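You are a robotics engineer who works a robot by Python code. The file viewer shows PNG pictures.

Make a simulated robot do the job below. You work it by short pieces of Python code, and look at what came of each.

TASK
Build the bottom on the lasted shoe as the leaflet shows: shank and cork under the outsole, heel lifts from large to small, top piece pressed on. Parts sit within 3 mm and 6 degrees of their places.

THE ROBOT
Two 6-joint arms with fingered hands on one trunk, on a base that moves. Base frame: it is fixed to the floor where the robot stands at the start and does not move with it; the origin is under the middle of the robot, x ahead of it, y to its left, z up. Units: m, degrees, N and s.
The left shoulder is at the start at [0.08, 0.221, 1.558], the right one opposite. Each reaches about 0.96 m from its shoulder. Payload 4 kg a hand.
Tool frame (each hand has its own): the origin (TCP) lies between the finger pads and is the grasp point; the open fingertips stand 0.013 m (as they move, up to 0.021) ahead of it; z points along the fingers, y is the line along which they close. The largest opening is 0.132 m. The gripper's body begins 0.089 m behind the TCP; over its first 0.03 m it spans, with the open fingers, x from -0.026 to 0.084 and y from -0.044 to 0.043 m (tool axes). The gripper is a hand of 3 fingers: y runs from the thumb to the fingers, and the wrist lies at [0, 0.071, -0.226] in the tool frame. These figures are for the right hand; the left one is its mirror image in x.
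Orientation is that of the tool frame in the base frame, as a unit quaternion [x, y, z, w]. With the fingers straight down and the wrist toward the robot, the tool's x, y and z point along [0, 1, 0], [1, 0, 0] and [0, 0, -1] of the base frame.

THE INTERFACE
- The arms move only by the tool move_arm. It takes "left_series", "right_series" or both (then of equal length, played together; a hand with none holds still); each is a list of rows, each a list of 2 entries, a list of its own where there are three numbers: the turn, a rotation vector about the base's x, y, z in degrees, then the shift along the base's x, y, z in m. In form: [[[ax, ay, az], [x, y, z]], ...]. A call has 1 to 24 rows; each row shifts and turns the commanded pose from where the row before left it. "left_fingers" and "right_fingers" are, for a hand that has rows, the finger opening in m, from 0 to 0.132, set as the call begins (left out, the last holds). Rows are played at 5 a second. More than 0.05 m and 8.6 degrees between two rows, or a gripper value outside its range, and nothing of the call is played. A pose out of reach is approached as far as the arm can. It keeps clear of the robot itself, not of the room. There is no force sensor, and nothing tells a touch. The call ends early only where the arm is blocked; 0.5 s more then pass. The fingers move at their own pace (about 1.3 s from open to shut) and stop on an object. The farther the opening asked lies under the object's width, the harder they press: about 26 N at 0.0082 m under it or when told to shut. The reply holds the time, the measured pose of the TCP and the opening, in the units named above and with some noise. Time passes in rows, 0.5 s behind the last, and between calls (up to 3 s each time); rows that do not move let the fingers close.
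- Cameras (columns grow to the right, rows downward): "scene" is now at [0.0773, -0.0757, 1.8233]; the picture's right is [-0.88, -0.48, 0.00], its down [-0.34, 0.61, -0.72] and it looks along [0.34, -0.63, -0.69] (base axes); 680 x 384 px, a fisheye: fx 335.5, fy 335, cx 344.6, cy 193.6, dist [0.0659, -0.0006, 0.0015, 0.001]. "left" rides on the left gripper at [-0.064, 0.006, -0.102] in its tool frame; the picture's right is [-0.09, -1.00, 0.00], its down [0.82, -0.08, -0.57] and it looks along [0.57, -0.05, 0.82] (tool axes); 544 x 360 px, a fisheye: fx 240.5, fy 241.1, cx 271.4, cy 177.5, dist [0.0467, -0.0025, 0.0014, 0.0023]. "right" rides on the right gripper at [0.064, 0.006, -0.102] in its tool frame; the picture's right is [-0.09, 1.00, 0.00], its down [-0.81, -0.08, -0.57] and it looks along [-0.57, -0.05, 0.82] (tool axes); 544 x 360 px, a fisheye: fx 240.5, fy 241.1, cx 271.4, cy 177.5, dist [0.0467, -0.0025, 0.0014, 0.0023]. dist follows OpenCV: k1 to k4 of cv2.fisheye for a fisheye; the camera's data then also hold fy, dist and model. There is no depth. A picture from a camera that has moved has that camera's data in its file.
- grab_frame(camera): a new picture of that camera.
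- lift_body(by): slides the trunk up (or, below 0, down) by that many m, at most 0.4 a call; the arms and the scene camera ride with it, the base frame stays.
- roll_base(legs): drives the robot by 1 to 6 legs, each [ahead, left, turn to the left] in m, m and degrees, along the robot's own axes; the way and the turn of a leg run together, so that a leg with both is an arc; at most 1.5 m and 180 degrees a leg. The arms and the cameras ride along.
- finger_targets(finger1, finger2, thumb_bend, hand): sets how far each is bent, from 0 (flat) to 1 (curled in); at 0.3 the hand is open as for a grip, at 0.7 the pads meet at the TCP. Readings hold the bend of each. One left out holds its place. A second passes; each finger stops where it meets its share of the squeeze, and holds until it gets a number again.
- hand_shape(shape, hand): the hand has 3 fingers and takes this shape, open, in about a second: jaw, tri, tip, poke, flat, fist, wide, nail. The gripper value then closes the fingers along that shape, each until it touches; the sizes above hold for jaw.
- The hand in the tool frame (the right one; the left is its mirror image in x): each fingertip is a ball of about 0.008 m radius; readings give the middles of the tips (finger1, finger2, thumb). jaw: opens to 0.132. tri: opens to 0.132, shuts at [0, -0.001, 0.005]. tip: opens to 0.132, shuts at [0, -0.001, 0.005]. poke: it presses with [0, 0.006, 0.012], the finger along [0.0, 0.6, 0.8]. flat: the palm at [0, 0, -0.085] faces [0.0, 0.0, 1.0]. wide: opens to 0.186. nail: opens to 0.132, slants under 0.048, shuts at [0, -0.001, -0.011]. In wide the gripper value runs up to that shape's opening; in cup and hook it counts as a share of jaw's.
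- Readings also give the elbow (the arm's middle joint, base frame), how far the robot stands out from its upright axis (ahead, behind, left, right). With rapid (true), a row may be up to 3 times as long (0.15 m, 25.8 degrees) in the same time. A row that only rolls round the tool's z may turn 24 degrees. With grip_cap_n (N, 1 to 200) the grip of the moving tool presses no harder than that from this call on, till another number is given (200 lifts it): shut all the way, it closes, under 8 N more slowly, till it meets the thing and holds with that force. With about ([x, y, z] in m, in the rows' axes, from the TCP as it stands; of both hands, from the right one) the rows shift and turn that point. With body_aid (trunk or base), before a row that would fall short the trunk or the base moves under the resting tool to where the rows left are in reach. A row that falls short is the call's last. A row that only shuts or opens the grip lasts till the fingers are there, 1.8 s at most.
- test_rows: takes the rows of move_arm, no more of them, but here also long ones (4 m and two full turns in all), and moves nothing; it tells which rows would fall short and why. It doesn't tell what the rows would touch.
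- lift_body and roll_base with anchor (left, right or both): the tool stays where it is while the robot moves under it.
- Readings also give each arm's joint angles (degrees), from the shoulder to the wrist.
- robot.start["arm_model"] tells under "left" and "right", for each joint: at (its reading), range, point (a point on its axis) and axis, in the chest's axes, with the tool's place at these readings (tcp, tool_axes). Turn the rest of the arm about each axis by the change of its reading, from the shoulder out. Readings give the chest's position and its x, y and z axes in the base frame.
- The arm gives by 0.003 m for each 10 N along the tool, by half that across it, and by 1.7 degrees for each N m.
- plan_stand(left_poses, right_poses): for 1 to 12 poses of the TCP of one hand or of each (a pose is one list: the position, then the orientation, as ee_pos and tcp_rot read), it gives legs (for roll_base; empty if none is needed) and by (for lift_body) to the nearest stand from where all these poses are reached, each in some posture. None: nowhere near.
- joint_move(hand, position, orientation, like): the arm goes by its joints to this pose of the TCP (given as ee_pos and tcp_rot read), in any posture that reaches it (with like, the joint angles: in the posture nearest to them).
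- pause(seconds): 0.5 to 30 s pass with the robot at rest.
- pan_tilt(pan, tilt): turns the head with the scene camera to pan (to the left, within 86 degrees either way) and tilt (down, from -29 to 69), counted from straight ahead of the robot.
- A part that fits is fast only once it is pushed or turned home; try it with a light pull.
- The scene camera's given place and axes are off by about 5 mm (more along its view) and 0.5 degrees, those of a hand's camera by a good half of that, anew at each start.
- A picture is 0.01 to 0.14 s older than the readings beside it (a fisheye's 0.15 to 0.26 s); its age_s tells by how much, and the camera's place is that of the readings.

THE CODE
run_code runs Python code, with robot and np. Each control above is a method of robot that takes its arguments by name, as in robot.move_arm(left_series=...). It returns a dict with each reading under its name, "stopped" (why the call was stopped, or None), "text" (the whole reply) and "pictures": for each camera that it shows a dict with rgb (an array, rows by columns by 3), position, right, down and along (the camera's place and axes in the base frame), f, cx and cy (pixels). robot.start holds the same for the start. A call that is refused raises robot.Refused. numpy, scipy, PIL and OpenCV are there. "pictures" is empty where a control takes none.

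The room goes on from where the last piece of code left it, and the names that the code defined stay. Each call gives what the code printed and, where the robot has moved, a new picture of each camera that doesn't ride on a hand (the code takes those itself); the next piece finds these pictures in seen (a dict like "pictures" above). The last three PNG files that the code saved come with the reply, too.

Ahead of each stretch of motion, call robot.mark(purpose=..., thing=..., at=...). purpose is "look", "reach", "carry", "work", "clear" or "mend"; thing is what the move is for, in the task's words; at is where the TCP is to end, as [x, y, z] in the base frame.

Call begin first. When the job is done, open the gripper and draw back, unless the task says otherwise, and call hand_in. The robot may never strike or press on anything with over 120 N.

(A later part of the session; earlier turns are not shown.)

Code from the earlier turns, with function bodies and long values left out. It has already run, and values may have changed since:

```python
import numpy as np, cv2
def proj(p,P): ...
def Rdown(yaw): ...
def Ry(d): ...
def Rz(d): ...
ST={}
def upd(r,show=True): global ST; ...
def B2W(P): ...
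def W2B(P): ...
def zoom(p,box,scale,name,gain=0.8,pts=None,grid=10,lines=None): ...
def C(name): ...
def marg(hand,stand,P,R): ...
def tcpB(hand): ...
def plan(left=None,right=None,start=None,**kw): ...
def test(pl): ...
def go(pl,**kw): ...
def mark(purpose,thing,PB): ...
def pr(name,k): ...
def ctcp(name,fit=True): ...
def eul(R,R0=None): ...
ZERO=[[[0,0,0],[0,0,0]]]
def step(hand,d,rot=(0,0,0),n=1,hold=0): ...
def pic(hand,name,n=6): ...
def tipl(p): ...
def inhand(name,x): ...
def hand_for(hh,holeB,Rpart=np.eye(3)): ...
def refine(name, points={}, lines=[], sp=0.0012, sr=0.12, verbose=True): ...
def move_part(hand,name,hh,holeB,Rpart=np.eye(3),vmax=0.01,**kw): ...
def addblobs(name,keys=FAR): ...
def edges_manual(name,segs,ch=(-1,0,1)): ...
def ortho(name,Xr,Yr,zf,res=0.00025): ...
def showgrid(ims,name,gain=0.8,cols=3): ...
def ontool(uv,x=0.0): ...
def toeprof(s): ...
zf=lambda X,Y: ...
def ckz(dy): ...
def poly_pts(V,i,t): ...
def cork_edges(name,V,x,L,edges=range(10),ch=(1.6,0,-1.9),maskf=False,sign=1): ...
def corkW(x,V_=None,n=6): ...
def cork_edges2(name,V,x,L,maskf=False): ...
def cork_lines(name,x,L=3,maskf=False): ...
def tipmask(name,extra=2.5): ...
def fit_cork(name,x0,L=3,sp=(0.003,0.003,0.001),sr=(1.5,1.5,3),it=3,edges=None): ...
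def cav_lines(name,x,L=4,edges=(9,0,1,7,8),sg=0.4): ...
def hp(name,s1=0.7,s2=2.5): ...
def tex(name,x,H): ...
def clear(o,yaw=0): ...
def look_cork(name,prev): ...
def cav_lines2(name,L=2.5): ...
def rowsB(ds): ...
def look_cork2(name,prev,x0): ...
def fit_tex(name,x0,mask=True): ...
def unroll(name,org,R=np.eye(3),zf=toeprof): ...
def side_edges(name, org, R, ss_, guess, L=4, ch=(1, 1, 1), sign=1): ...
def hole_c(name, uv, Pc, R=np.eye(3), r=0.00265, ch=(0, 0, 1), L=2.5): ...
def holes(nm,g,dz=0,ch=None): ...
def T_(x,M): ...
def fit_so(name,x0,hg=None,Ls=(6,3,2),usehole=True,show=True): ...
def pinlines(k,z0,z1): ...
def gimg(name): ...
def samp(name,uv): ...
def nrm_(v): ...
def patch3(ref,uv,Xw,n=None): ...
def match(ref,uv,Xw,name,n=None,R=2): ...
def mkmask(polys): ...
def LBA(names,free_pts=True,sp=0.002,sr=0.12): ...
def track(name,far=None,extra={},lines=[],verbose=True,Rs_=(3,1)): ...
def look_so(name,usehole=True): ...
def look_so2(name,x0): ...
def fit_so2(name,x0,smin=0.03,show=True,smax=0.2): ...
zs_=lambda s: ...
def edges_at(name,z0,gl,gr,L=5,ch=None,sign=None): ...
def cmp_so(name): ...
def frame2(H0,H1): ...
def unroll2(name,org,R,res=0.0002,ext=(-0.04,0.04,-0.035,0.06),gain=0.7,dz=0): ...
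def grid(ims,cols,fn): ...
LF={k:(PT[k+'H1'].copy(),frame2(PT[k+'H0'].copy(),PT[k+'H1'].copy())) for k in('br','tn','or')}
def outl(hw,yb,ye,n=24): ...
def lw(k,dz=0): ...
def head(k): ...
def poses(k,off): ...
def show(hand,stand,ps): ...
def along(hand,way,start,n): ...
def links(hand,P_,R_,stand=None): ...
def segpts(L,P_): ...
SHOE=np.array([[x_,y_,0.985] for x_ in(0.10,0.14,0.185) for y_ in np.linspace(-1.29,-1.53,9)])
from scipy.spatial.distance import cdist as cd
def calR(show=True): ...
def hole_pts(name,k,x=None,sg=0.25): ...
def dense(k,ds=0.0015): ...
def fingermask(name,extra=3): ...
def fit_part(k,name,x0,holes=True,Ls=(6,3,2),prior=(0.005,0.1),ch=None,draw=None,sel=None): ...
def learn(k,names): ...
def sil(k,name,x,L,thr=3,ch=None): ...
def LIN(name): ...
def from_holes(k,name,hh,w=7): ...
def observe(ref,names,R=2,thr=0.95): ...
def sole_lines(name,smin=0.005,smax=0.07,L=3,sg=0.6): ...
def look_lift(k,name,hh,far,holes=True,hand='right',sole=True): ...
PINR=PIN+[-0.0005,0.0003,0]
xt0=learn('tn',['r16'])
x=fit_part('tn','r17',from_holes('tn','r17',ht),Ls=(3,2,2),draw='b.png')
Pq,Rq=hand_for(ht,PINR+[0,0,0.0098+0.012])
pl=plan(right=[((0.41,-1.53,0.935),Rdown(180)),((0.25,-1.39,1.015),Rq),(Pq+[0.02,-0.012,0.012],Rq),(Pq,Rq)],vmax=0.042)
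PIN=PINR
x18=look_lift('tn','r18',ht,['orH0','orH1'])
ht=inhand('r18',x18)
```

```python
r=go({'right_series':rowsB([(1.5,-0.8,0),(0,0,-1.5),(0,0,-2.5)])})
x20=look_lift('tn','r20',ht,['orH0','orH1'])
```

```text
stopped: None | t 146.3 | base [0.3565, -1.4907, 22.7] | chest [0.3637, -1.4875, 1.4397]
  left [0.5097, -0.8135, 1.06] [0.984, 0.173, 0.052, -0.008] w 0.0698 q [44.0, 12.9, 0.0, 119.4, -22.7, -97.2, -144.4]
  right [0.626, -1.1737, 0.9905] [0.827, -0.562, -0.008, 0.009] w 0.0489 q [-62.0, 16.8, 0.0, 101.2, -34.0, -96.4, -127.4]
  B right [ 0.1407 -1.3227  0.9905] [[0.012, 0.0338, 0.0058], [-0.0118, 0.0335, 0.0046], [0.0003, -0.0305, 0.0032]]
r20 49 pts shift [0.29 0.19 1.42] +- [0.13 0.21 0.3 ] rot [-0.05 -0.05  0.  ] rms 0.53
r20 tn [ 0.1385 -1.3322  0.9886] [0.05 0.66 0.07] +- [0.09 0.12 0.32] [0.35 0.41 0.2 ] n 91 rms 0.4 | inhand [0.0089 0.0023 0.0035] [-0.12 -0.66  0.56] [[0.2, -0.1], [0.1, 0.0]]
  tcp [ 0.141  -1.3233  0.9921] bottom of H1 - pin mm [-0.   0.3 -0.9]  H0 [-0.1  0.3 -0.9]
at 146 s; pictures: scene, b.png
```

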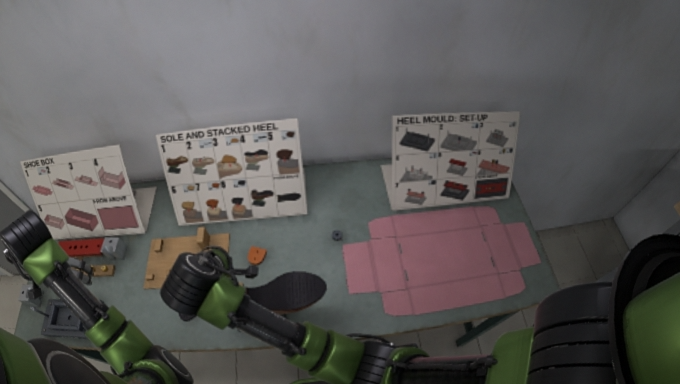

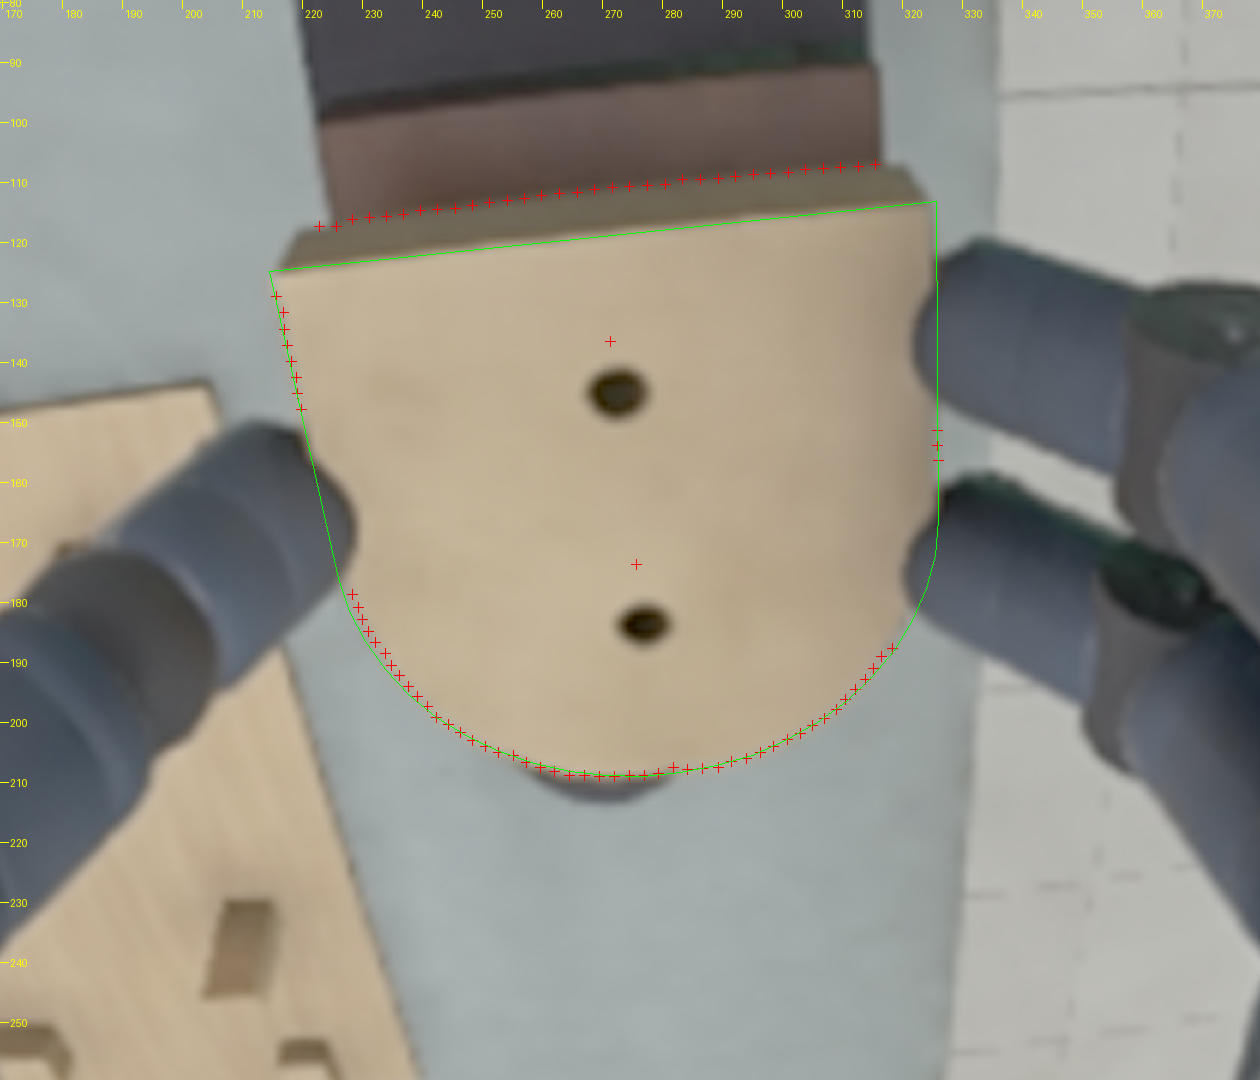

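```python
r=go({'right_series':rowsB([(0,-0.2,-2.5),(0,0,-3.5),(0,0,-4)])})
x21=look_lift('tn','r21',ht,['orH0','orH1'],holes=False)
```

```text
stopped: None | t 147.3 | base [0.3565, -1.4907, 22.7] | chest [0.3636, -1.4874, 1.4397]
  left [0.5096, -0.8135, 1.0598] [0.984, 0.173, 0.052, -0.008] w 0.0698 q [44.0, 12.9, 0.0, 119.4, -22.7, -97.2, -144.4]
  right [0.6275, -1.1745, 0.98] [0.827, -0.562, -0.008, 0.009] w 0.0489 q [-62.0, 16.2, 0.0, 100.2, -33.9, -95.1, -126.6]
  B right [ 0.1418 -1.324   0.98  ] [[0.012, 0.0338, 0.0058], [-0.0118, 0.0335, 0.0046], [-0.0005, -0.0311, 0.004]]
r21 45 pts shift [-1.24  0.48  0.81] +- [0.13 0.22 0.31] rot [-0.02 -0.09 -0.02] rms 0.61
r21 tn [ 0.138  -1.3326  0.9771] [ 0.06 -0.09 -0.08] +- [0.18 0.13 0.44] [0.52 0.59 0.25] n 91 rms 0.37 | inhand [0.0089 0.0024 0.0035] [-0.09 -1.39  0.38] None
  tcp [ 0.1406 -1.3237  0.9806] bottom of H1 - pin mm [ -0.4  -0.1 -12.4]  H0 [ -0.4  -0.1 -12.3]
at 147 s; pictures: scene, b.png
```

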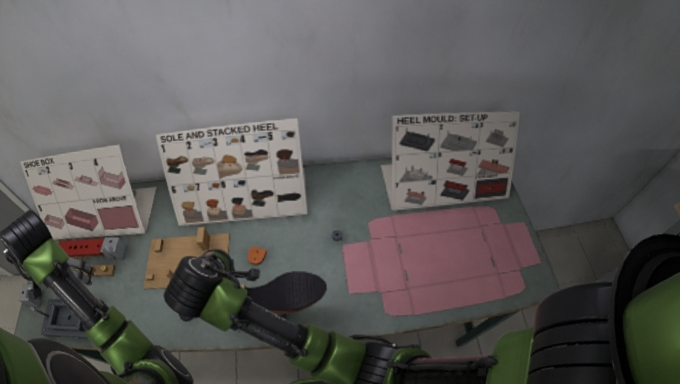

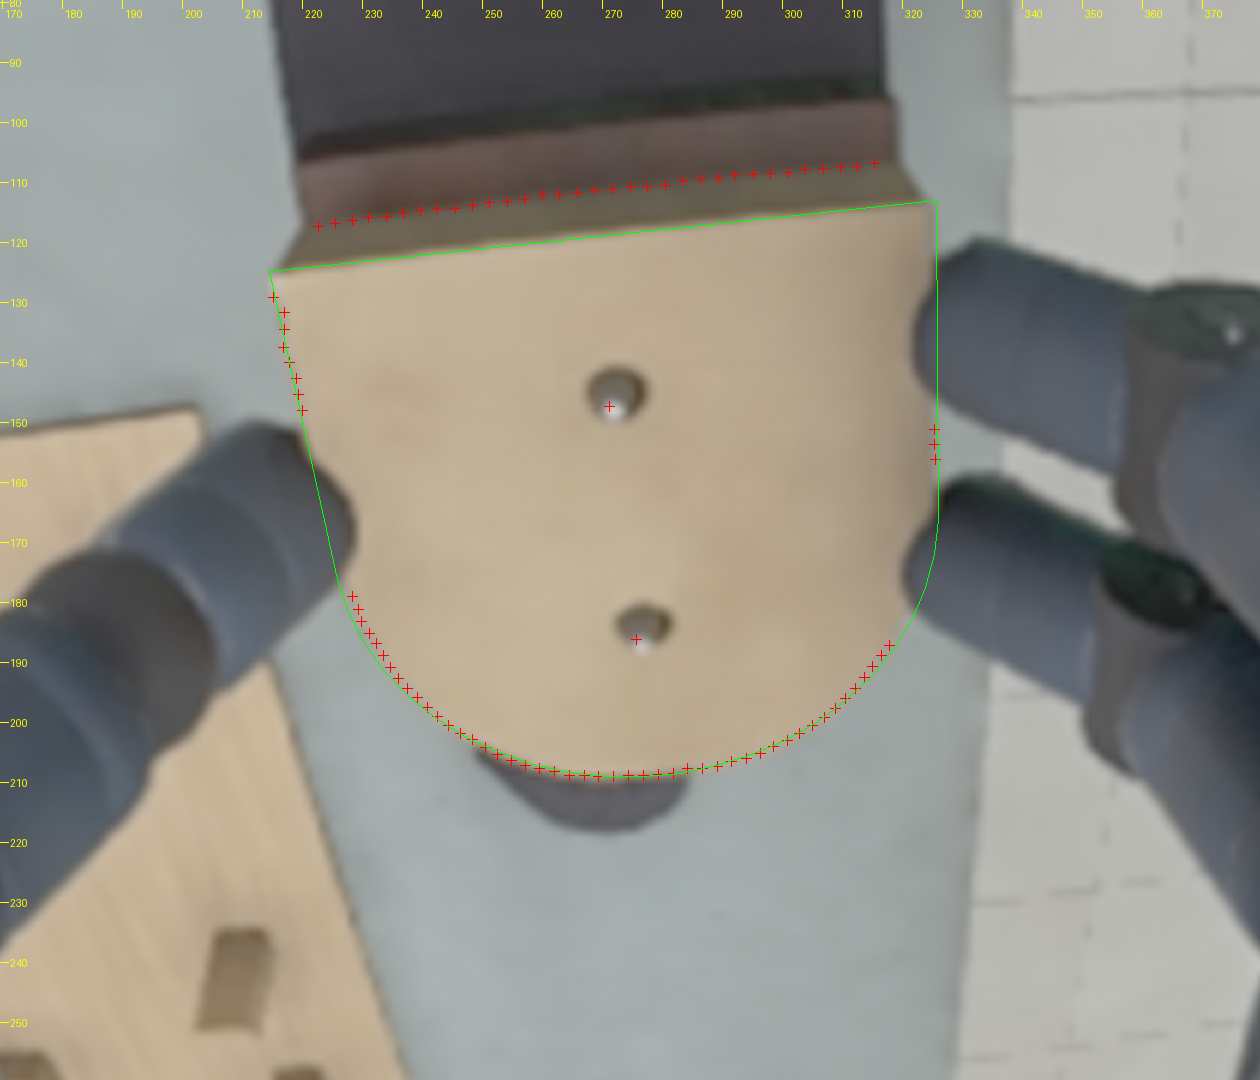

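```python
r=go({'right_series':rowsB([(0.2,0,-4),(0,0,-5.5),(0,0,-4),(0,0,-1.7)])})
x22=look_lift('tn','r22',ht,['orH0','orH1'],holes=False,sole=False)
```

```text
stopped: None | t 148.4 | base [0.3565, -1.4907, 22.7] | chest [0.3619, -1.4877, 1.4402]
  left [0.5094, -0.8139, 1.0602] [0.984, 0.173, 0.052, -0.008] w 0.0698 q [44.0, 12.9, 0.0, 119.3, -22.7, -97.2, -144.4]
  right [0.626, -1.1742, 0.9677] [0.828, -0.561, -0.008, 0.008] w 0.0485 q [-62.1, 15.6, 0.0, 98.7, -33.9, -93.2, -125.3]
  B right [ 0.1406 -1.3232  0.9677] [[0.012, 0.0338, 0.0058], [-0.0118, 0.0335, 0.0046], [-0.0005, -0.0311, 0.004]]
r22 38 pts shift [-0.13  0.25 -0.64] +- [0.24 0.32 0.53] rot [-0.03 -0.05 -0.09] rms 0.44
r22 tn [ 0.1381 -1.335   0.9639] [ 3.23 -0.14 -0.18] +- [0.18 0.11 0.42] [0.56 0.67 0.24] n 91 rms 0.41 | inhand [0.0115 0.0021 0.003 ] [ 3.03 -1.36  0.3 ] None
  tcp [ 0.1403 -1.3235  0.9669] bottom of H1 - pin mm [ -0.3  -1.9 -25.6]  H0 [ -0.2  -2.  -24.2]
at 148 s; pictures: scene, b.png
```

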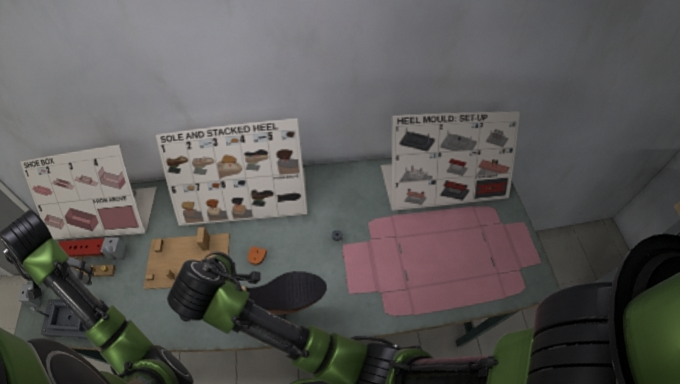

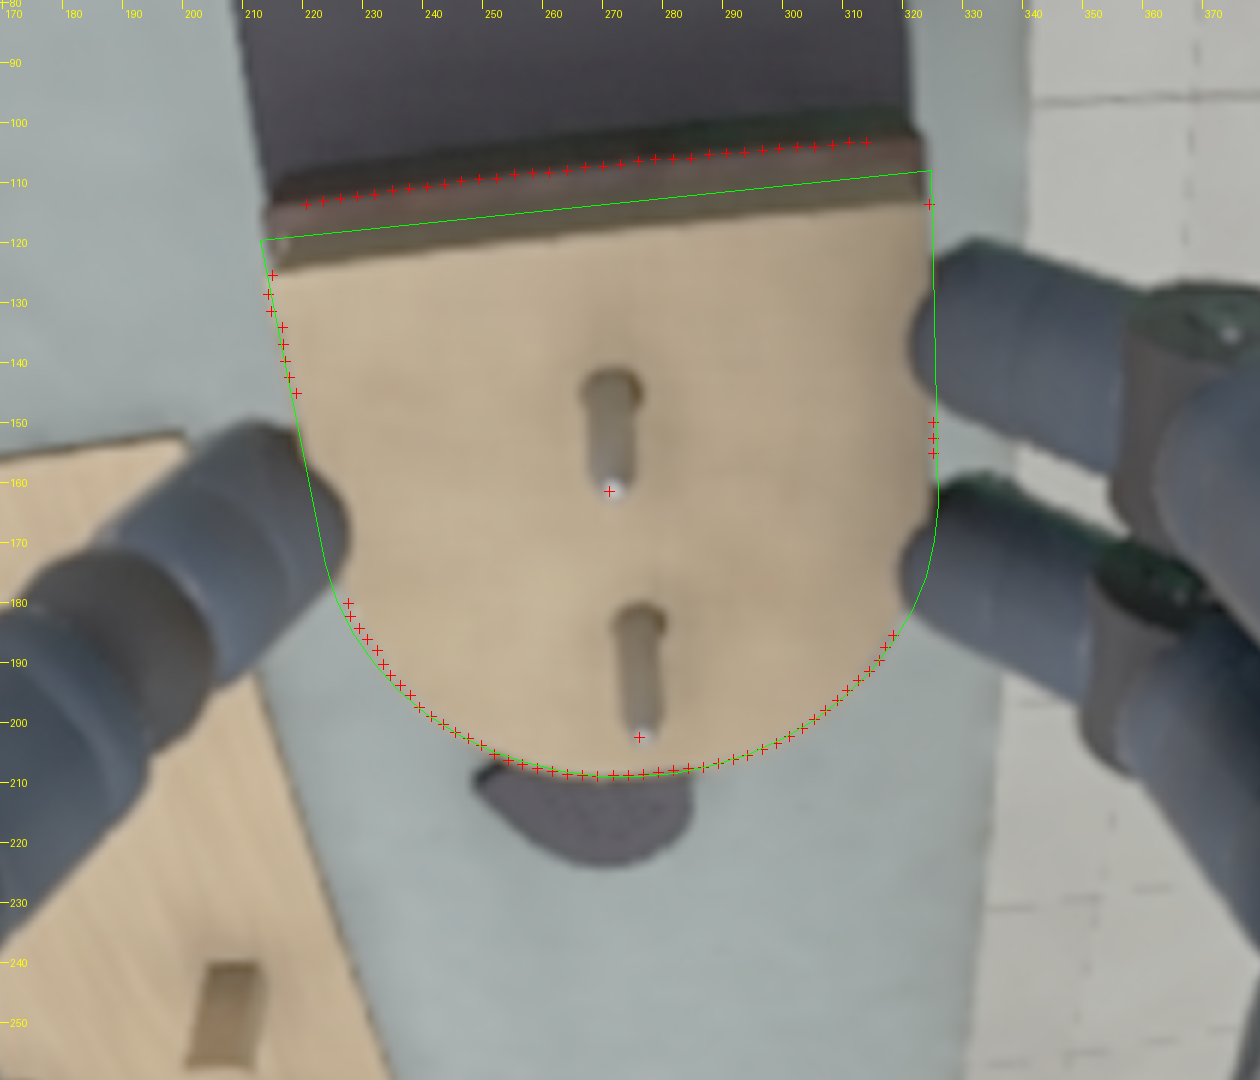

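```python
P0,R0=tcpB('right')
mark('clear','tan heel lift',P0+[0,0,0.04])
r=go({'right_series':ZERO*2+rowsB([(0,0,8),(0,0,15),(0,-3,20)])},right_fingers=0.07)
p=pic('right','r23',8); track('r23',far=['orH0','orH1'])
x23=fit_part('tn','r23',np.r_[PINR[:2],0.9634,0,0,0],holes=False,Ls=(1.5,1.5),draw='b.png',sel=lambda A:A[:,1]>-0.012)
for Y in(-1.30,-1.33,-1.36):
  for zc in(1.44,1.48):
    print(Y,zc,[[round(marg('left',(-0.225,Y,0.6,zc),*q)[0]) for q in poses(k,-90)] for k in('or','tp')])
show('left',(-0.225,-1.33,0.6,1.44),poses('or',-90)+poses('tp',-90))
```

```text
stopped: None | t 150.8 | base [0.3565, -1.4907, 22.7] | chest [0.3623, -1.4885, 1.4398]
  left [0.5096, -0.8135, 1.0599] [0.984, 0.173, 0.052, -0.008] w 0.0698 q [44.0, 12.9, 0.0, 119.4, -22.7, -97.3, -144.4]
  right [0.6269, -1.1768, 1.0073] [0.827, -0.563, -0.008, 0.008] w 0.069 q [-62.0, 17.4, 0.0, 103.4, -34.2, -98.7, -129.0]
  B right [ 0.1404 -1.326   1.0073] [[0.012, 0.0422, 0.0048], [-0.0127, 0.0418, 0.0052], [0.0005, -0.0442, 0.0045]]
r23 52 pts shift [-0.91  0.67 -1.92] +- [0.21 0.27 0.35] rot [ 0.01 -0.07  0.07] rms 0.34
r23 tn [ 0.1383 -1.3328  0.963 ] [ 2.76 -0.24  0.38] +- [0.13 0.89 0.36] [2.07 1.19 0.38] n 94 rms 0.26 | inhand [ 0.0075 -0.0001  0.0428] [ 2.53 -1.48  0.89] None
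-1.3 1.44 [[21, 12, 10, 18, 24], [40, 27, 16, 18, 23]]
-1.3 1.48 [[3, 17, 15, 23, 29], [48, 33, 20, 23, 28]]
-1.33 1.44 [[23, 12, 11, 16, 21], [39, 26, 13, 16, 19]]
-1.33 1.48 [[14, 17, 16, 20, 26], [46, 32, 18, 20, 24]]
-1.36 1.44 [[24, 13, 12, 13, 18], [38, 25, 11, 13, 16]]
-1.36 1.48 [[22, 18, 17, 17, 23], [46, 31, 16, 17, 21]]
    [ 0.325 -1.339  0.812] 250 23.5 [-34.  28.  53. -39. -92. -74.]
    [ 0.325 -1.339  0.892] 250 12.0 [ -34.   26.   70.  -40. -103.  -83.]
    [ 0.232 -1.333  1.   ] 215 10.8 [ -40.   11.  110.  -40. -104. -122.]
    [ 0.138 -1.326  1.02 ] 180 15.9 [ -45.   -3.  131.  -27.  -96. -146.]
    [ 0.138 -1.326  0.976] 180 20.6 [ -45.   -7.  126.  -27.  -89. -142.]
    [ 0.163 -1.144  0.812] 212 38.9 [ -17.  -18.  108.  -32.  -65. -124.]
    [ 0.163 -1.144  0.892] 212 25.7 [ -17.  -17.  121.  -30.  -77. -132.]
    [ 0.151 -1.235  1.   ] 196 13.0 [ -33.  -10.  134.  -29.  -94. -142.]
    [ 0.138 -1.326  1.02 ] 180 15.9 [ -45.   -3.  131.  -27.  -96. -146.]
    [ 0.138 -1.326  0.986] 180 19.4 [ -45.   -6.  128.  -27.  -91. -143.]
at 151 s; pictures: scene, b.png
```

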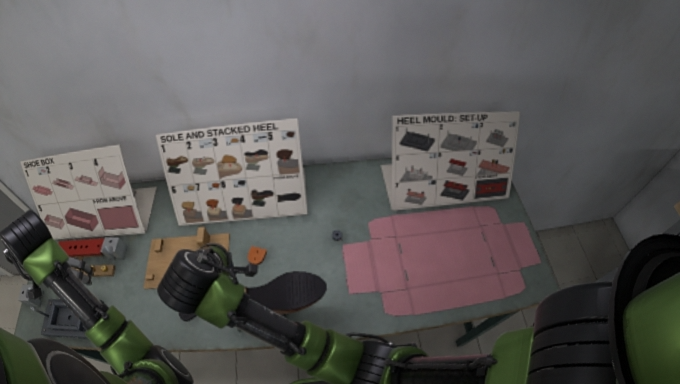

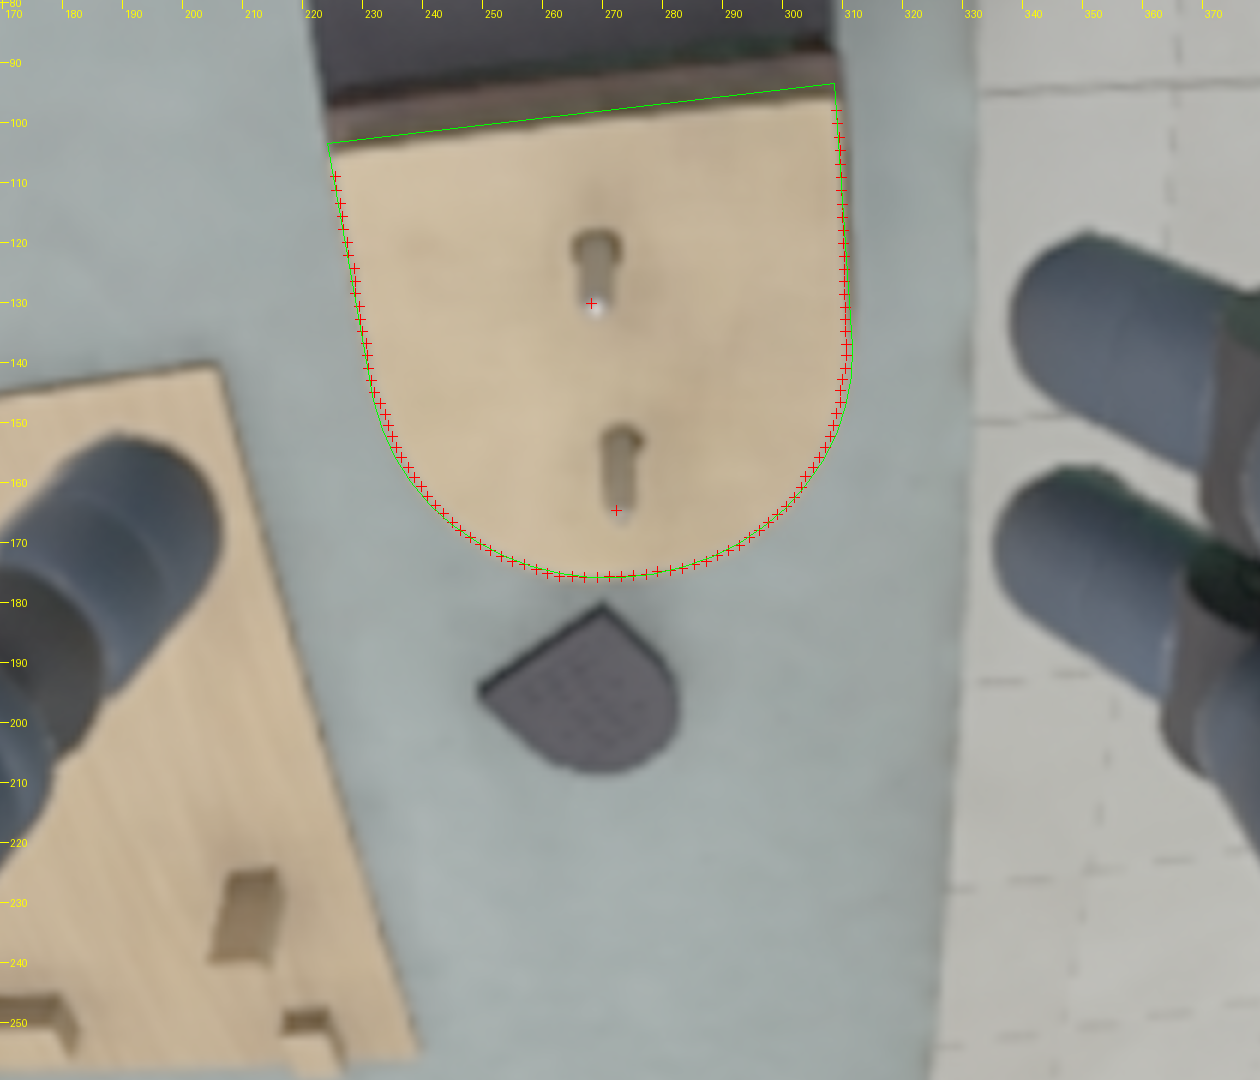

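```python
GO=LF['or'][0]+LF['or'][1]@np.array([0,0.009,0]); GO[2]=0.8133; Ro=Rdown(head('or')-90); print(GO)
mark('reach','orange heel lift',GO)
x_,y_,hd=ST['robot x, y, heading']; d=Rz(-hd)@(B2W([-0.224,-1.32,0])-np.array([x_,y_,0]))
r=upd(robot.roll_base(legs=[[float(d[0]),float(d[1]),0]],anchor='right')); print(W2B([*ST['robot x, y, heading'][:2],0]),tcpB('right')[0],tcpB('left')[0])
wl=[((0.26,-0.98,1.05),Ry(-10)@Rdown(245)),((0.325,-1.25,0.97),Ry(-10)@Rdown(243)),(GO+[0,0,0.055],Ro)]
wr=[((0.18,-1.40,1.05),Ry(-5)@Rdown(168)),((0.24,-1.56,1.06),Ry(-12)@Rdown(135)),((0.24,-1.74,1.06),Ry(-10)@Rdown(112))]
pl=plan(left=wl,right=wr,vmax=0.045); test(pl); n=len(pl['left_series'])
psl=along('left',wl,tcpB('left'),n); psr=along('right',wr,tcpB('right'),n)
for (a,Ra),(b,Rb_) in list(zip(psl,psr))[::2]+[((GO,Ro),psr[-1])]:
    A=segpts(links('left',a,Ra),a); B=segpts(links('right',b,Rb_),b); print('arms',cd(A,B).min().round(3),'left-shoe',cd(A,SHOE).min().round(3))
```

```text
[ 0.3223 -1.3384  0.8133]
stopped: None | t 155.2 | base [0.2938, -1.3093, 22.8] | chest [0.2949, -1.3072, 1.4397]
  left [0.4382, -0.6319, 1.0594] [0.983, 0.174, 0.052, -0.009] w 0.0698 q [44.0, 13.0, 0.0, 119.2, -22.7, -97.2, -144.4]
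  right [0.6267, -1.178, 1.0084] [0.827, -0.562, -0.009, 0.008] w 0.069 q [-45.2, -5.5, 0.0, 131.9, -26.8, -96.4, -144.1]
[-0.2181 -1.324   0.    ] [ 0.1398 -1.327   1.0084] [ 0.1696 -0.75    1.0594]
left rows 17 max [5.529 0.047] min margin 13.1 end q [ -35.   25.    0.   67.  -40. -101.  -80.]
right rows 17 max [5.566 0.033] min margin 8.0 end q [  24.    4.    0.  129.  -24.  -94. -142.]
every row is in reach
left fingertips at the last pose, as now bent (base frame): [[0.791, -1.164, 0.864], [0.815, -1.163, 0.864], [0.8, -1.076, 0.864]]
right fingertips at the last pose, as now bent (base frame): [[0.837, -1.5, 1.05], [0.854, -1.485, 1.053], [0.905, -1.555, 1.058]]
   [ 0.17  -0.75   1.059] ([44.0, 13.0, 0.0, 119.0, -23.0, -97.0, -144.0], np.float64(18.2))
   [ 0.19  -0.795  1.059] ([38.0, 10.0, 0.0, 123.0, -23.0, -96.0, -144.0], np.float64(18.9))
   [ 0.224 -0.877  1.056] ([26.0, 5.0, 0.0, 128.0, -24.0, -95.0, -142.0], np.float64(19.2))
   [ 0.254 -0.959  1.051] ([12.0, 3.0, 0.0, 129.0, -29.0, -95.0, -137.0], np.float64(18.2))
   [ 0.28  -1.044  1.042] ([-2.0, 4.0, 0.0, 125.0, -37.0, -98.0, -127.0], np.float64(16.8))
   [ 0.305 -1.131  1.02 ] ([-15.0, 8.0, 0.0, 117.0, -42.0, -100.0, -116.0], np.float64(14.7))
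   [ 0.322 -1.213  0.989] ([-25.0, 12.0, 0.0, 106.0, -45.0, -101.0, -106.0], np.float64(14.1))
   [ 0.325 -1.28   0.946] ([-32.0, 15.0, 0.0, 93.0, -46.0, -101.0, -95.0], np.float64(13.8))
   [ 0.323 -1.329  0.882] ([-35.0, 23.0, 0.0, 73.0, -41.0, -102.0, -83.0], np.float64(13.3))
   [ 0.14  -1.327  1.008] ([-44.0, -5.0, 0.0, 132.0, -27.0, -96.0, -144.0], np.float64(15.5))
   [ 0.155 -1.352  1.027] ([-41.0, -5.0, 0.0, 135.0, -28.0, -96.0, -146.0], np.float64(12.3))
   [ 0.18  -1.399  1.05 ] ([-34.0, -6.0, 0.0, 138.0, -30.0, -96.0, -147.0], np.float64(8.6))
   [ 0.205 -1.45   1.055] ([-25.0, -6.0, 0.0, 139.0, -31.0, -94.0, -145.0], np.float64(8.0))
   [ 0.229 -1.503  1.059] ([-15.0, -5.0, 0.0, 138.0, -32.0, -93.0, -141.0], np.float64(8.7))
   [ 0.24  -1.558  1.06 ] ([-6.0, -4.0, 0.0, 138.0, -31.0, -92.0, -139.0], np.float64(9.5))
   [ 0.24  -1.616  1.06 ] ([4.0, -3.0, 0.0, 137.0, -29.0, -93.0, -139.0], np.float64(10.4))
   [ 0.24  -1.675  1.06 ] ([14.0, -1.0, 0.0, 134.0, -27.0, -93.0, -140.0], np.float64(13.0))
   [ 0.24  -1.729  1.06 ] ([22.0, 3.0, 0.0, 130.0, -24.0, -94.0, -141.0], np.float64(16.9))
arms 0.322 left-shoe 0.331
arms 0.335 left-shoe 0.315
arms 0.365 left-shoe 0.297
arms 0.388 left-shoe 0.272
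arms 0.363 left-shoe 0.234
arms 0.329 left-shoe 0.192
arms 0.306 left-shoe 0.153
arms 0.302 left-shoe 0.121
arms 0.321 left-shoe 0.101
arms 0.333 left-shoe 0.073
at 155 s; pictures: scene
```

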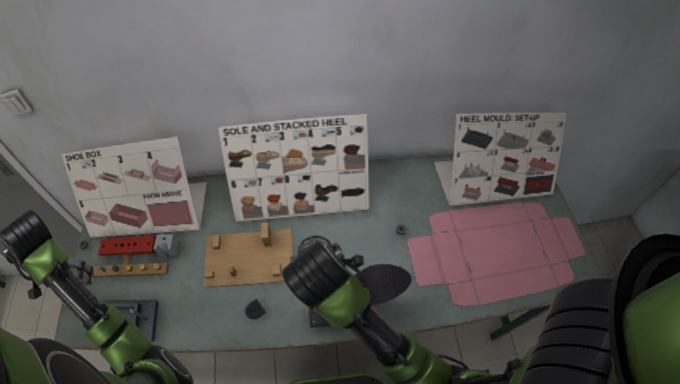

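```python
r=go(pl,left_fingers=0.066)
p=pic('left','l62',8)
refine('l62',hole_pts('l62','or'),sp=0.0015); P,R=ctcp('l62'); print(P,eul(R,Ro),(P-LF['or'][0])@LF['or'][1])
zoom(p,(0,0,544,360),2.5,'a.png',grid=20,pts=[pr('l62',k) for k in ['orH0','orH1','nut','lfBR','trNR']],lines=tipl(p)+[proj(C('l62'),B2W(lw('or')))])
```

```text
stopped: None | t 159.9 | base [0.2939, -1.3095, 22.8] | chest [0.2958, -1.3104, 1.4403]
  left [0.8005, -1.1206, 0.8684] [1.0, 0.019, 0.0, -0.002] w 0.0661 q [-35.3, 24.3, 0.0, 68.8, -39.6, -101.8, -80.4]
  right [0.8752, -1.5216, 1.0597] [-0.373, 0.924, 0.001, 0.086] w 0.069 q [23.2, 3.8, 0.0, 129.9, -24.2, -94.7, -141.7]
  B left [ 0.3224 -1.3389  0.8684] [[-0.0117, 0.0408, 0.0053], [0.0121, 0.0406, 0.0044], [-0.0007, -0.0423, 0.0042]]
  B right [ 0.2415 -1.7387  1.0597] [[0.012, 0.0422, 0.0048], [-0.0127, 0.0418, 0.0052], [0.0005, -0.0442, 0.0045]]
orH0 5.02 orH1 4.65 l62 shift B mm [ 0.77  0.55 -0.41] +- [0.57 0.38 1.23] rot [ 0.01 -0.01  0.01]
    {'orH0': [-0.0, 0.1], 'orH1': [0.0, -0.1]} []
[ 0.3231 -1.3388  0.8681] [ 0.17 -0.1   0.02] [-0.0002  0.0081  0.0594]
at 160 s; pictures: scene, a.png
```

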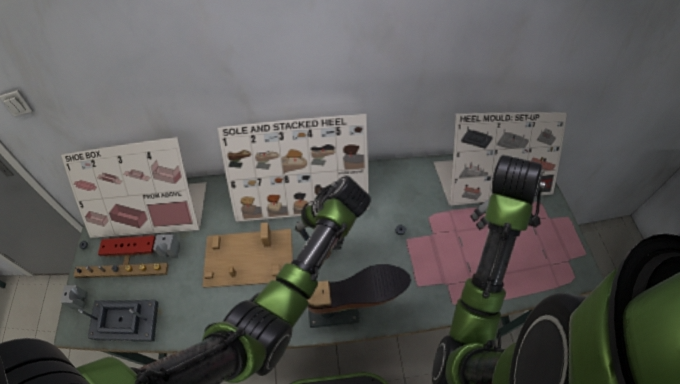

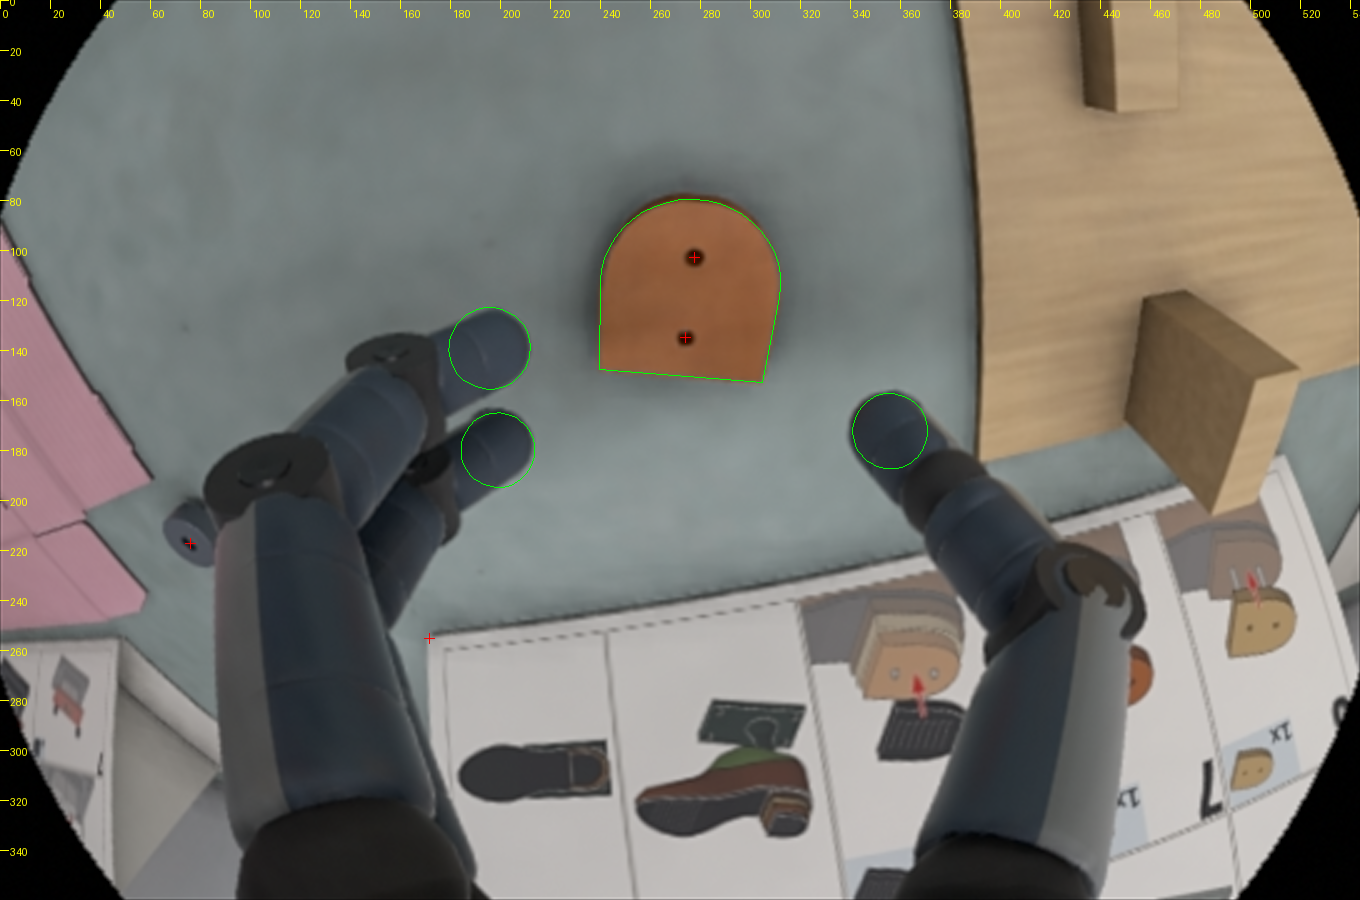

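```python
GO[2]=0.8134
r=go(plan(left=[(GO,Ro)],start={'left':(P,R)},vmax=0.016),left_fingers=0.062)
p=pic('left','l63',8); refine('l63',hole_pts('l63','or',sg=0.15),sp=0.0015)
P,R=ctcp('l63'); print(P,eul(R,Ro),(P-LF['or'][0])@LF['or'][1])
zoom(p,(160,80,390,250),6,'a.png',gain=0.6,lines=tipl(p)+[proj(C('l63'),B2W(lw('or')))])
zoom(p,(150,270,340,360),7,'b.png',gain=0.6)
```

```text
left rows 4 max [0.065 0.018] min margin 14.1 end q [-35.  27.   0.  56. -39. -93. -74.]
stopped: None | t 161.2 | base [0.2939, -1.3095, 22.8] | chest [0.2956, -1.3106, 1.4404]
  left [0.8006, -1.1194, 0.8134] [1.0, 0.02, -0.001, 0.002] w 0.062 q [-35.2, 25.7, 0.0, 57.6, -38.4, -94.1, -74.3]
  right [0.875, -1.5217, 1.0602] [-0.373, 0.924, 0.002, 0.087] w 0.069 q [23.1, 3.8, 0.0, 129.9, -24.2, -94.8, -141.7]
  B left [ 0.323  -1.3378  0.8134] [[-0.0116, 0.0387, 0.0047], [0.0118, 0.0385, 0.0056], [-0.0001, -0.0397, 0.0045]]
orH0 5.04 orH1 4.86 l63 shift B mm [0.55 0.18 1.99] +- [0.35 0.25 0.6 ] rot [-0.   -0.02  0.  ]
    {'orH0': [-0.0, -0.0], 'orH1': [0.0, 0.0]} []
[ 0.323  -1.3384  0.8154] [-0.16  0.14  0.11] [0.0002 0.0083 0.0067]
at 161 s; pictures: scene, a.png, b.png
```

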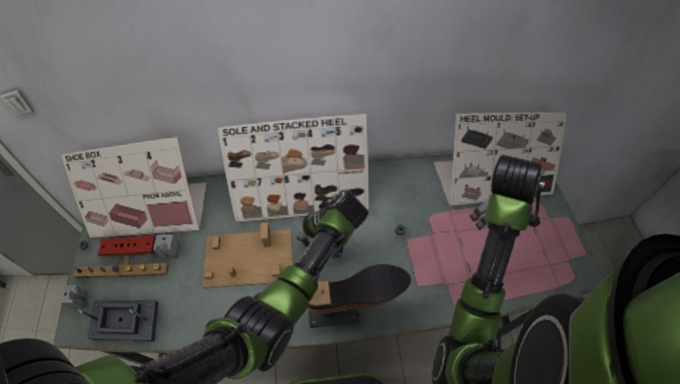

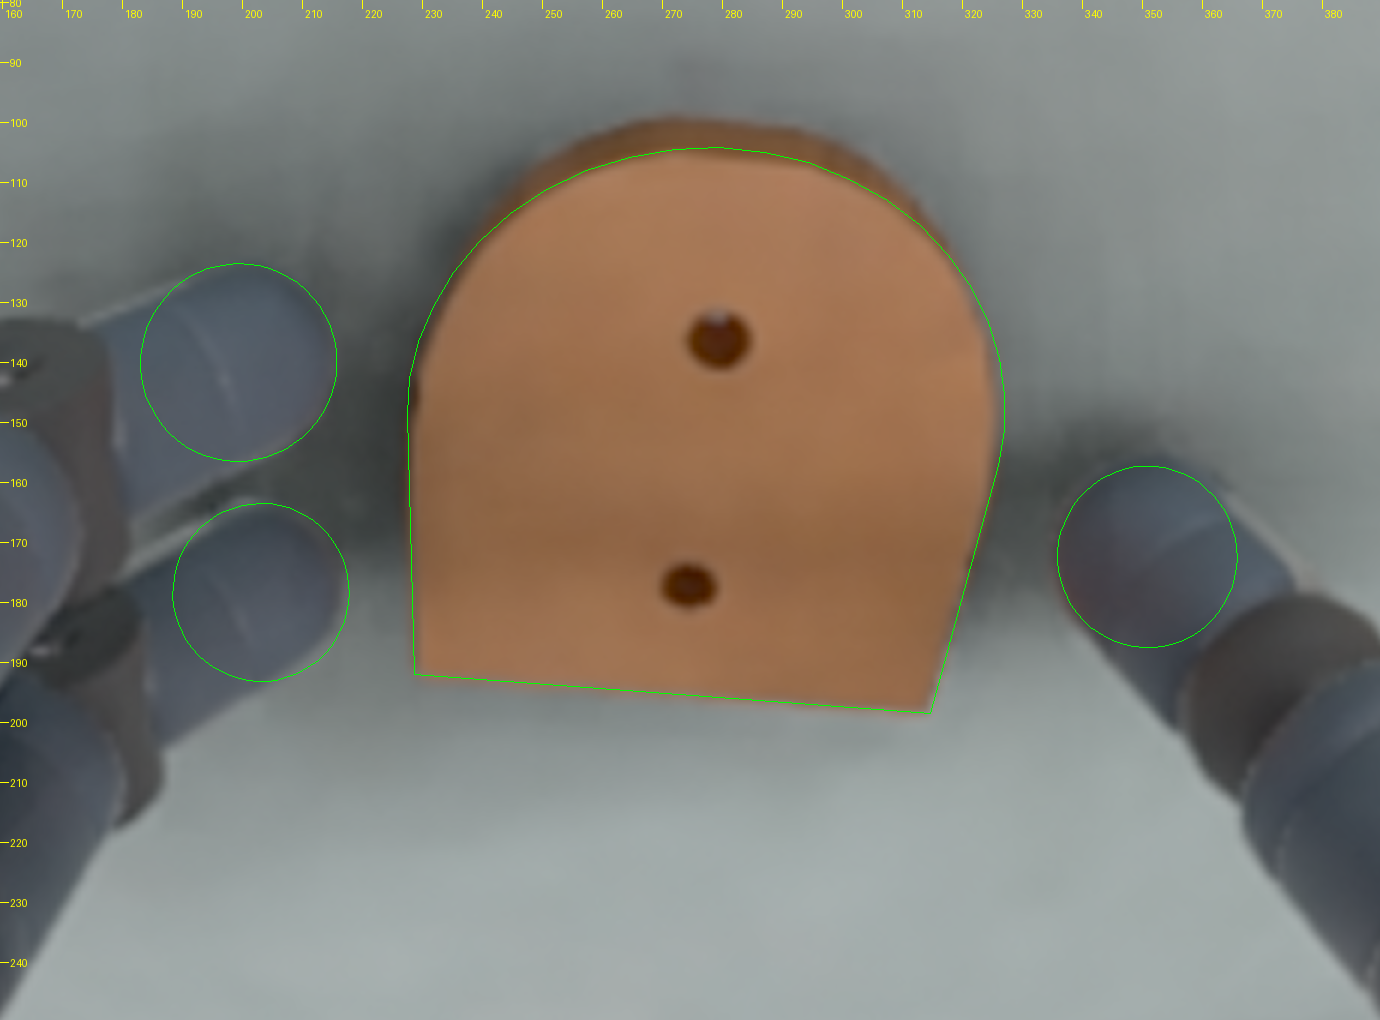

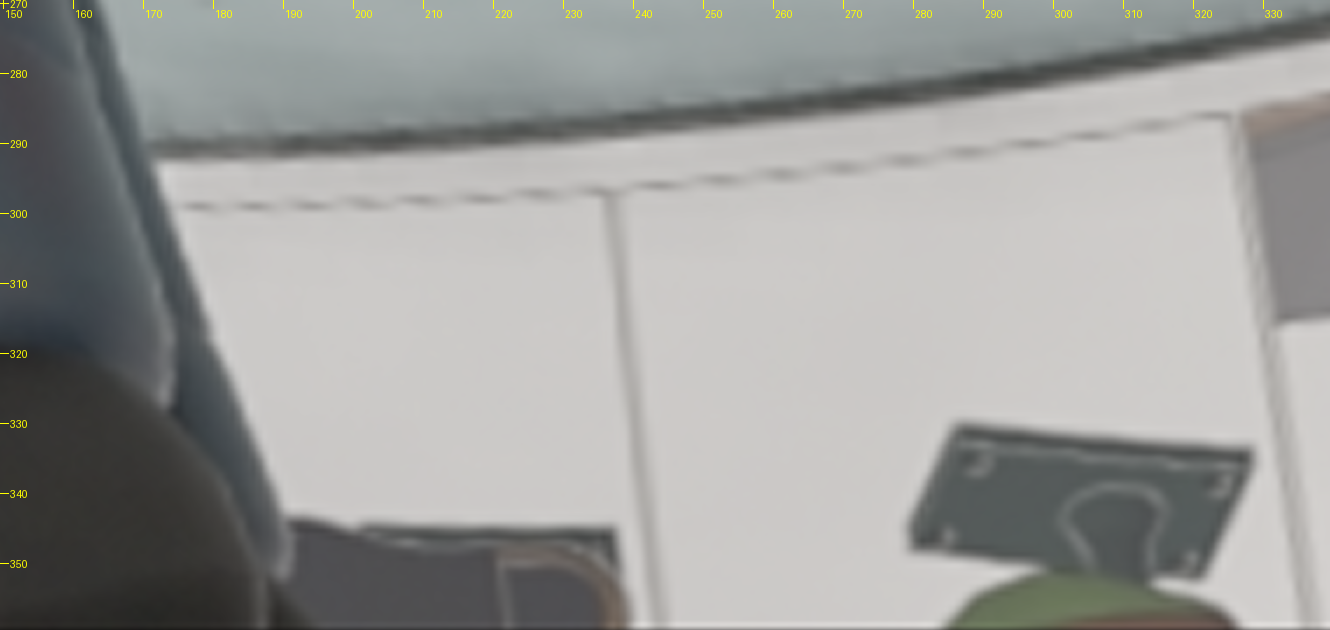

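```python
xo0=learn('or',['l62','l63']); x=fit_part('or','l63',xo0,Ls=(3,2,2)); ho=inhand('l63',x)
r=go(step('left',(0,0,-0.002),n=1))
p=pic('left','l64',6); refine('l64',hole_pts('l64','or',sg=0.15),sp=0.0015); P,R=ctcp('l64'); loc=(P-LF['or'][0])@LF['or'][1]; print(loc)
if loc[2]<0.0058:
    r=go(step('left',(0,0,-0.0004),n=1,hold=4),left_fingers=0.0,grip_cap_n=20)
    mark('carry','orange heel lift',(0.139,-1.324,0.977))
    r=go({'left_series':rowsB([(0,0,4),(0,0,8),(0,0,13)])})
    p=pic('left','l65',8); ho=inhand('l64',xo0)
    x=fit_part('or','l65',from_holes('or','l65',ho),Ls=(3,2,2),draw='b.png'); ho=inhand('l65',x)
```

```text
l62 bottom-edge offset mm -1.01 top-edge -0.06
l63 bottom-edge offset mm -0.49 top-edge -0.27
[-0.1 -0.1 -0.1 -0.1 -0.2 -0.2 -0.3 -0.3 -0.3 -0.3 -0.3 -0.3 -0.3 -0.3 -0.3 -0.4 -0.5 -0.7 -0.7 -0.8 -0.8 -0.9 -0.9 -1.  -0.9 -0.9 -0.8 -0.8 -0.8 -0.8  0.
  0.   0.   0.   0.   0.   0.   0.   0.   0.   0.   0.   0.   0.   0.   0.   0.   0.   0.   0.   0.   0.   0.   0.   0.   0.   0.   0.   0.   0.   0.  -0.8
 -0.8 -0.8 -0.8 -0.8 -0.8 -0.8 -0.8 -0.7 -0.5 -0.3 -0.2 -0.2 -0.1 -0.1 -0.1 -0.1 -0.1 -0.1 -0.1 -0.2 -0.3 -0.3 -0.3 -0.3 -0.2 -0.   0.2  0.2  0.2  0.2  0.2
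  0.2  0.1  0.1  0.1  0.2  0.2  0.2  0.2  0.1  0.1  0.2  0.3  0.3  0.2  0.1  0.1  0.1  0.2  0.3  0.3  0.2  0.1  0.  -0.1]
l63 or [ 0.3312 -1.3415  0.8081] [-0.1  -0.32 70.28] +- [0.09 0.06 0.15] [0.43 0.46 0.21] n 117 rms 0.6 | inhand [0.0088 0.0001 0.0073] [-0.32 -0.38 -0.02] [[-0.1, 0.1], [0.0, 0.0]]
stopped: None | t 161.6 | base [0.2939, -1.3095, 22.8] | chest [0.296, -1.3106, 1.4403]
  left [0.8006, -1.1194, 0.8133] [1.0, 0.02, -0.001, 0.002] w 0.062 q [-35.2, 25.7, 0.0, 57.5, -38.4, -93.9, -74.3]
  right [0.8754, -1.5226, 1.0589] [-0.373, 0.924, 0.002, 0.087] w 0.069 q [23.1, 3.9, 0.0, 129.9, -24.2, -94.7, -141.7]
  B left [ 0.323  -1.3378  0.8133] [[-0.0116, 0.0387, 0.0047], [0.0118, 0.0385, 0.0056], [-0.0001, -0.0397, 0.0045]]
orH0 5.06 orH1 5.12 l64 shift B mm [0.27 0.38 0.31] +- [0.33 0.25 0.55] rot [ 0.   -0.01  0.  ]
    {'orH0': [0.0, -0.0], 'orH1': [-0.0, 0.0]} []
[0.0003 0.0087 0.0049]
stopped: None | t 163.3 | base [0.2939, -1.3095, 22.8] | chest [0.2962, -1.3108, 1.4402]
  left [0.8023, -1.1209, 0.8146] [1.0, 0.02, 0.0, 0.003] w 0.045 q [-35.1, 25.8, 0.0, 57.4, -38.3, -93.8, -74.2]
  right [0.8757, -1.5227, 1.0588] [-0.373, 0.924, 0.001, 0.086] w 0.069 q [23.1, 3.9, 0.0, 129.8, -24.2, -94.7, -141.7]
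  B left [ 0.324  -1.3398  0.8146] [[-0.0116, 0.0281, 0.0055], [0.0122, 0.0294, 0.0055], [0.0, -0.0315, 0.0031]]
stopped: None | t 164.6 | base [0.2939, -1.3094, 22.8] | chest [0.2972, -1.3104, 1.4397]
  left [0.8005, -1.1199, 0.8385] [1.0, 0.02, -0.001, 0.002] w 0.045 q [-35.1, 24.6, 0.0, 63.3, -38.7, -97.6, -77.3]
  right [0.8762, -1.522, 1.0578] [-0.373, 0.924, 0.001, 0.085] w 0.069 q [23.1, 3.9, 0.0, 129.9, -24.2, -94.8, -141.8]
  B left [ 0.3227 -1.3382  0.8385] [[-0.0116, 0.0281, 0.0055], [0.0116, 0.0285, 0.0051], [0.0, -0.0315, 0.0031]]
l65 or [ 0.3305 -1.3395  0.8339] [ 0.8  -1.3  72.07] +- [0.11 0.07 0.2 ] [0.45 0.47 0.25] n 83 rms 0.67 | inhand [ 0.0078 -0.0015  0.0041] [-0.2  -1.59  1.83] [[0.1, 0.1], [0.0, -0.1]]
at 165 s; pictures: scene, b.png
```

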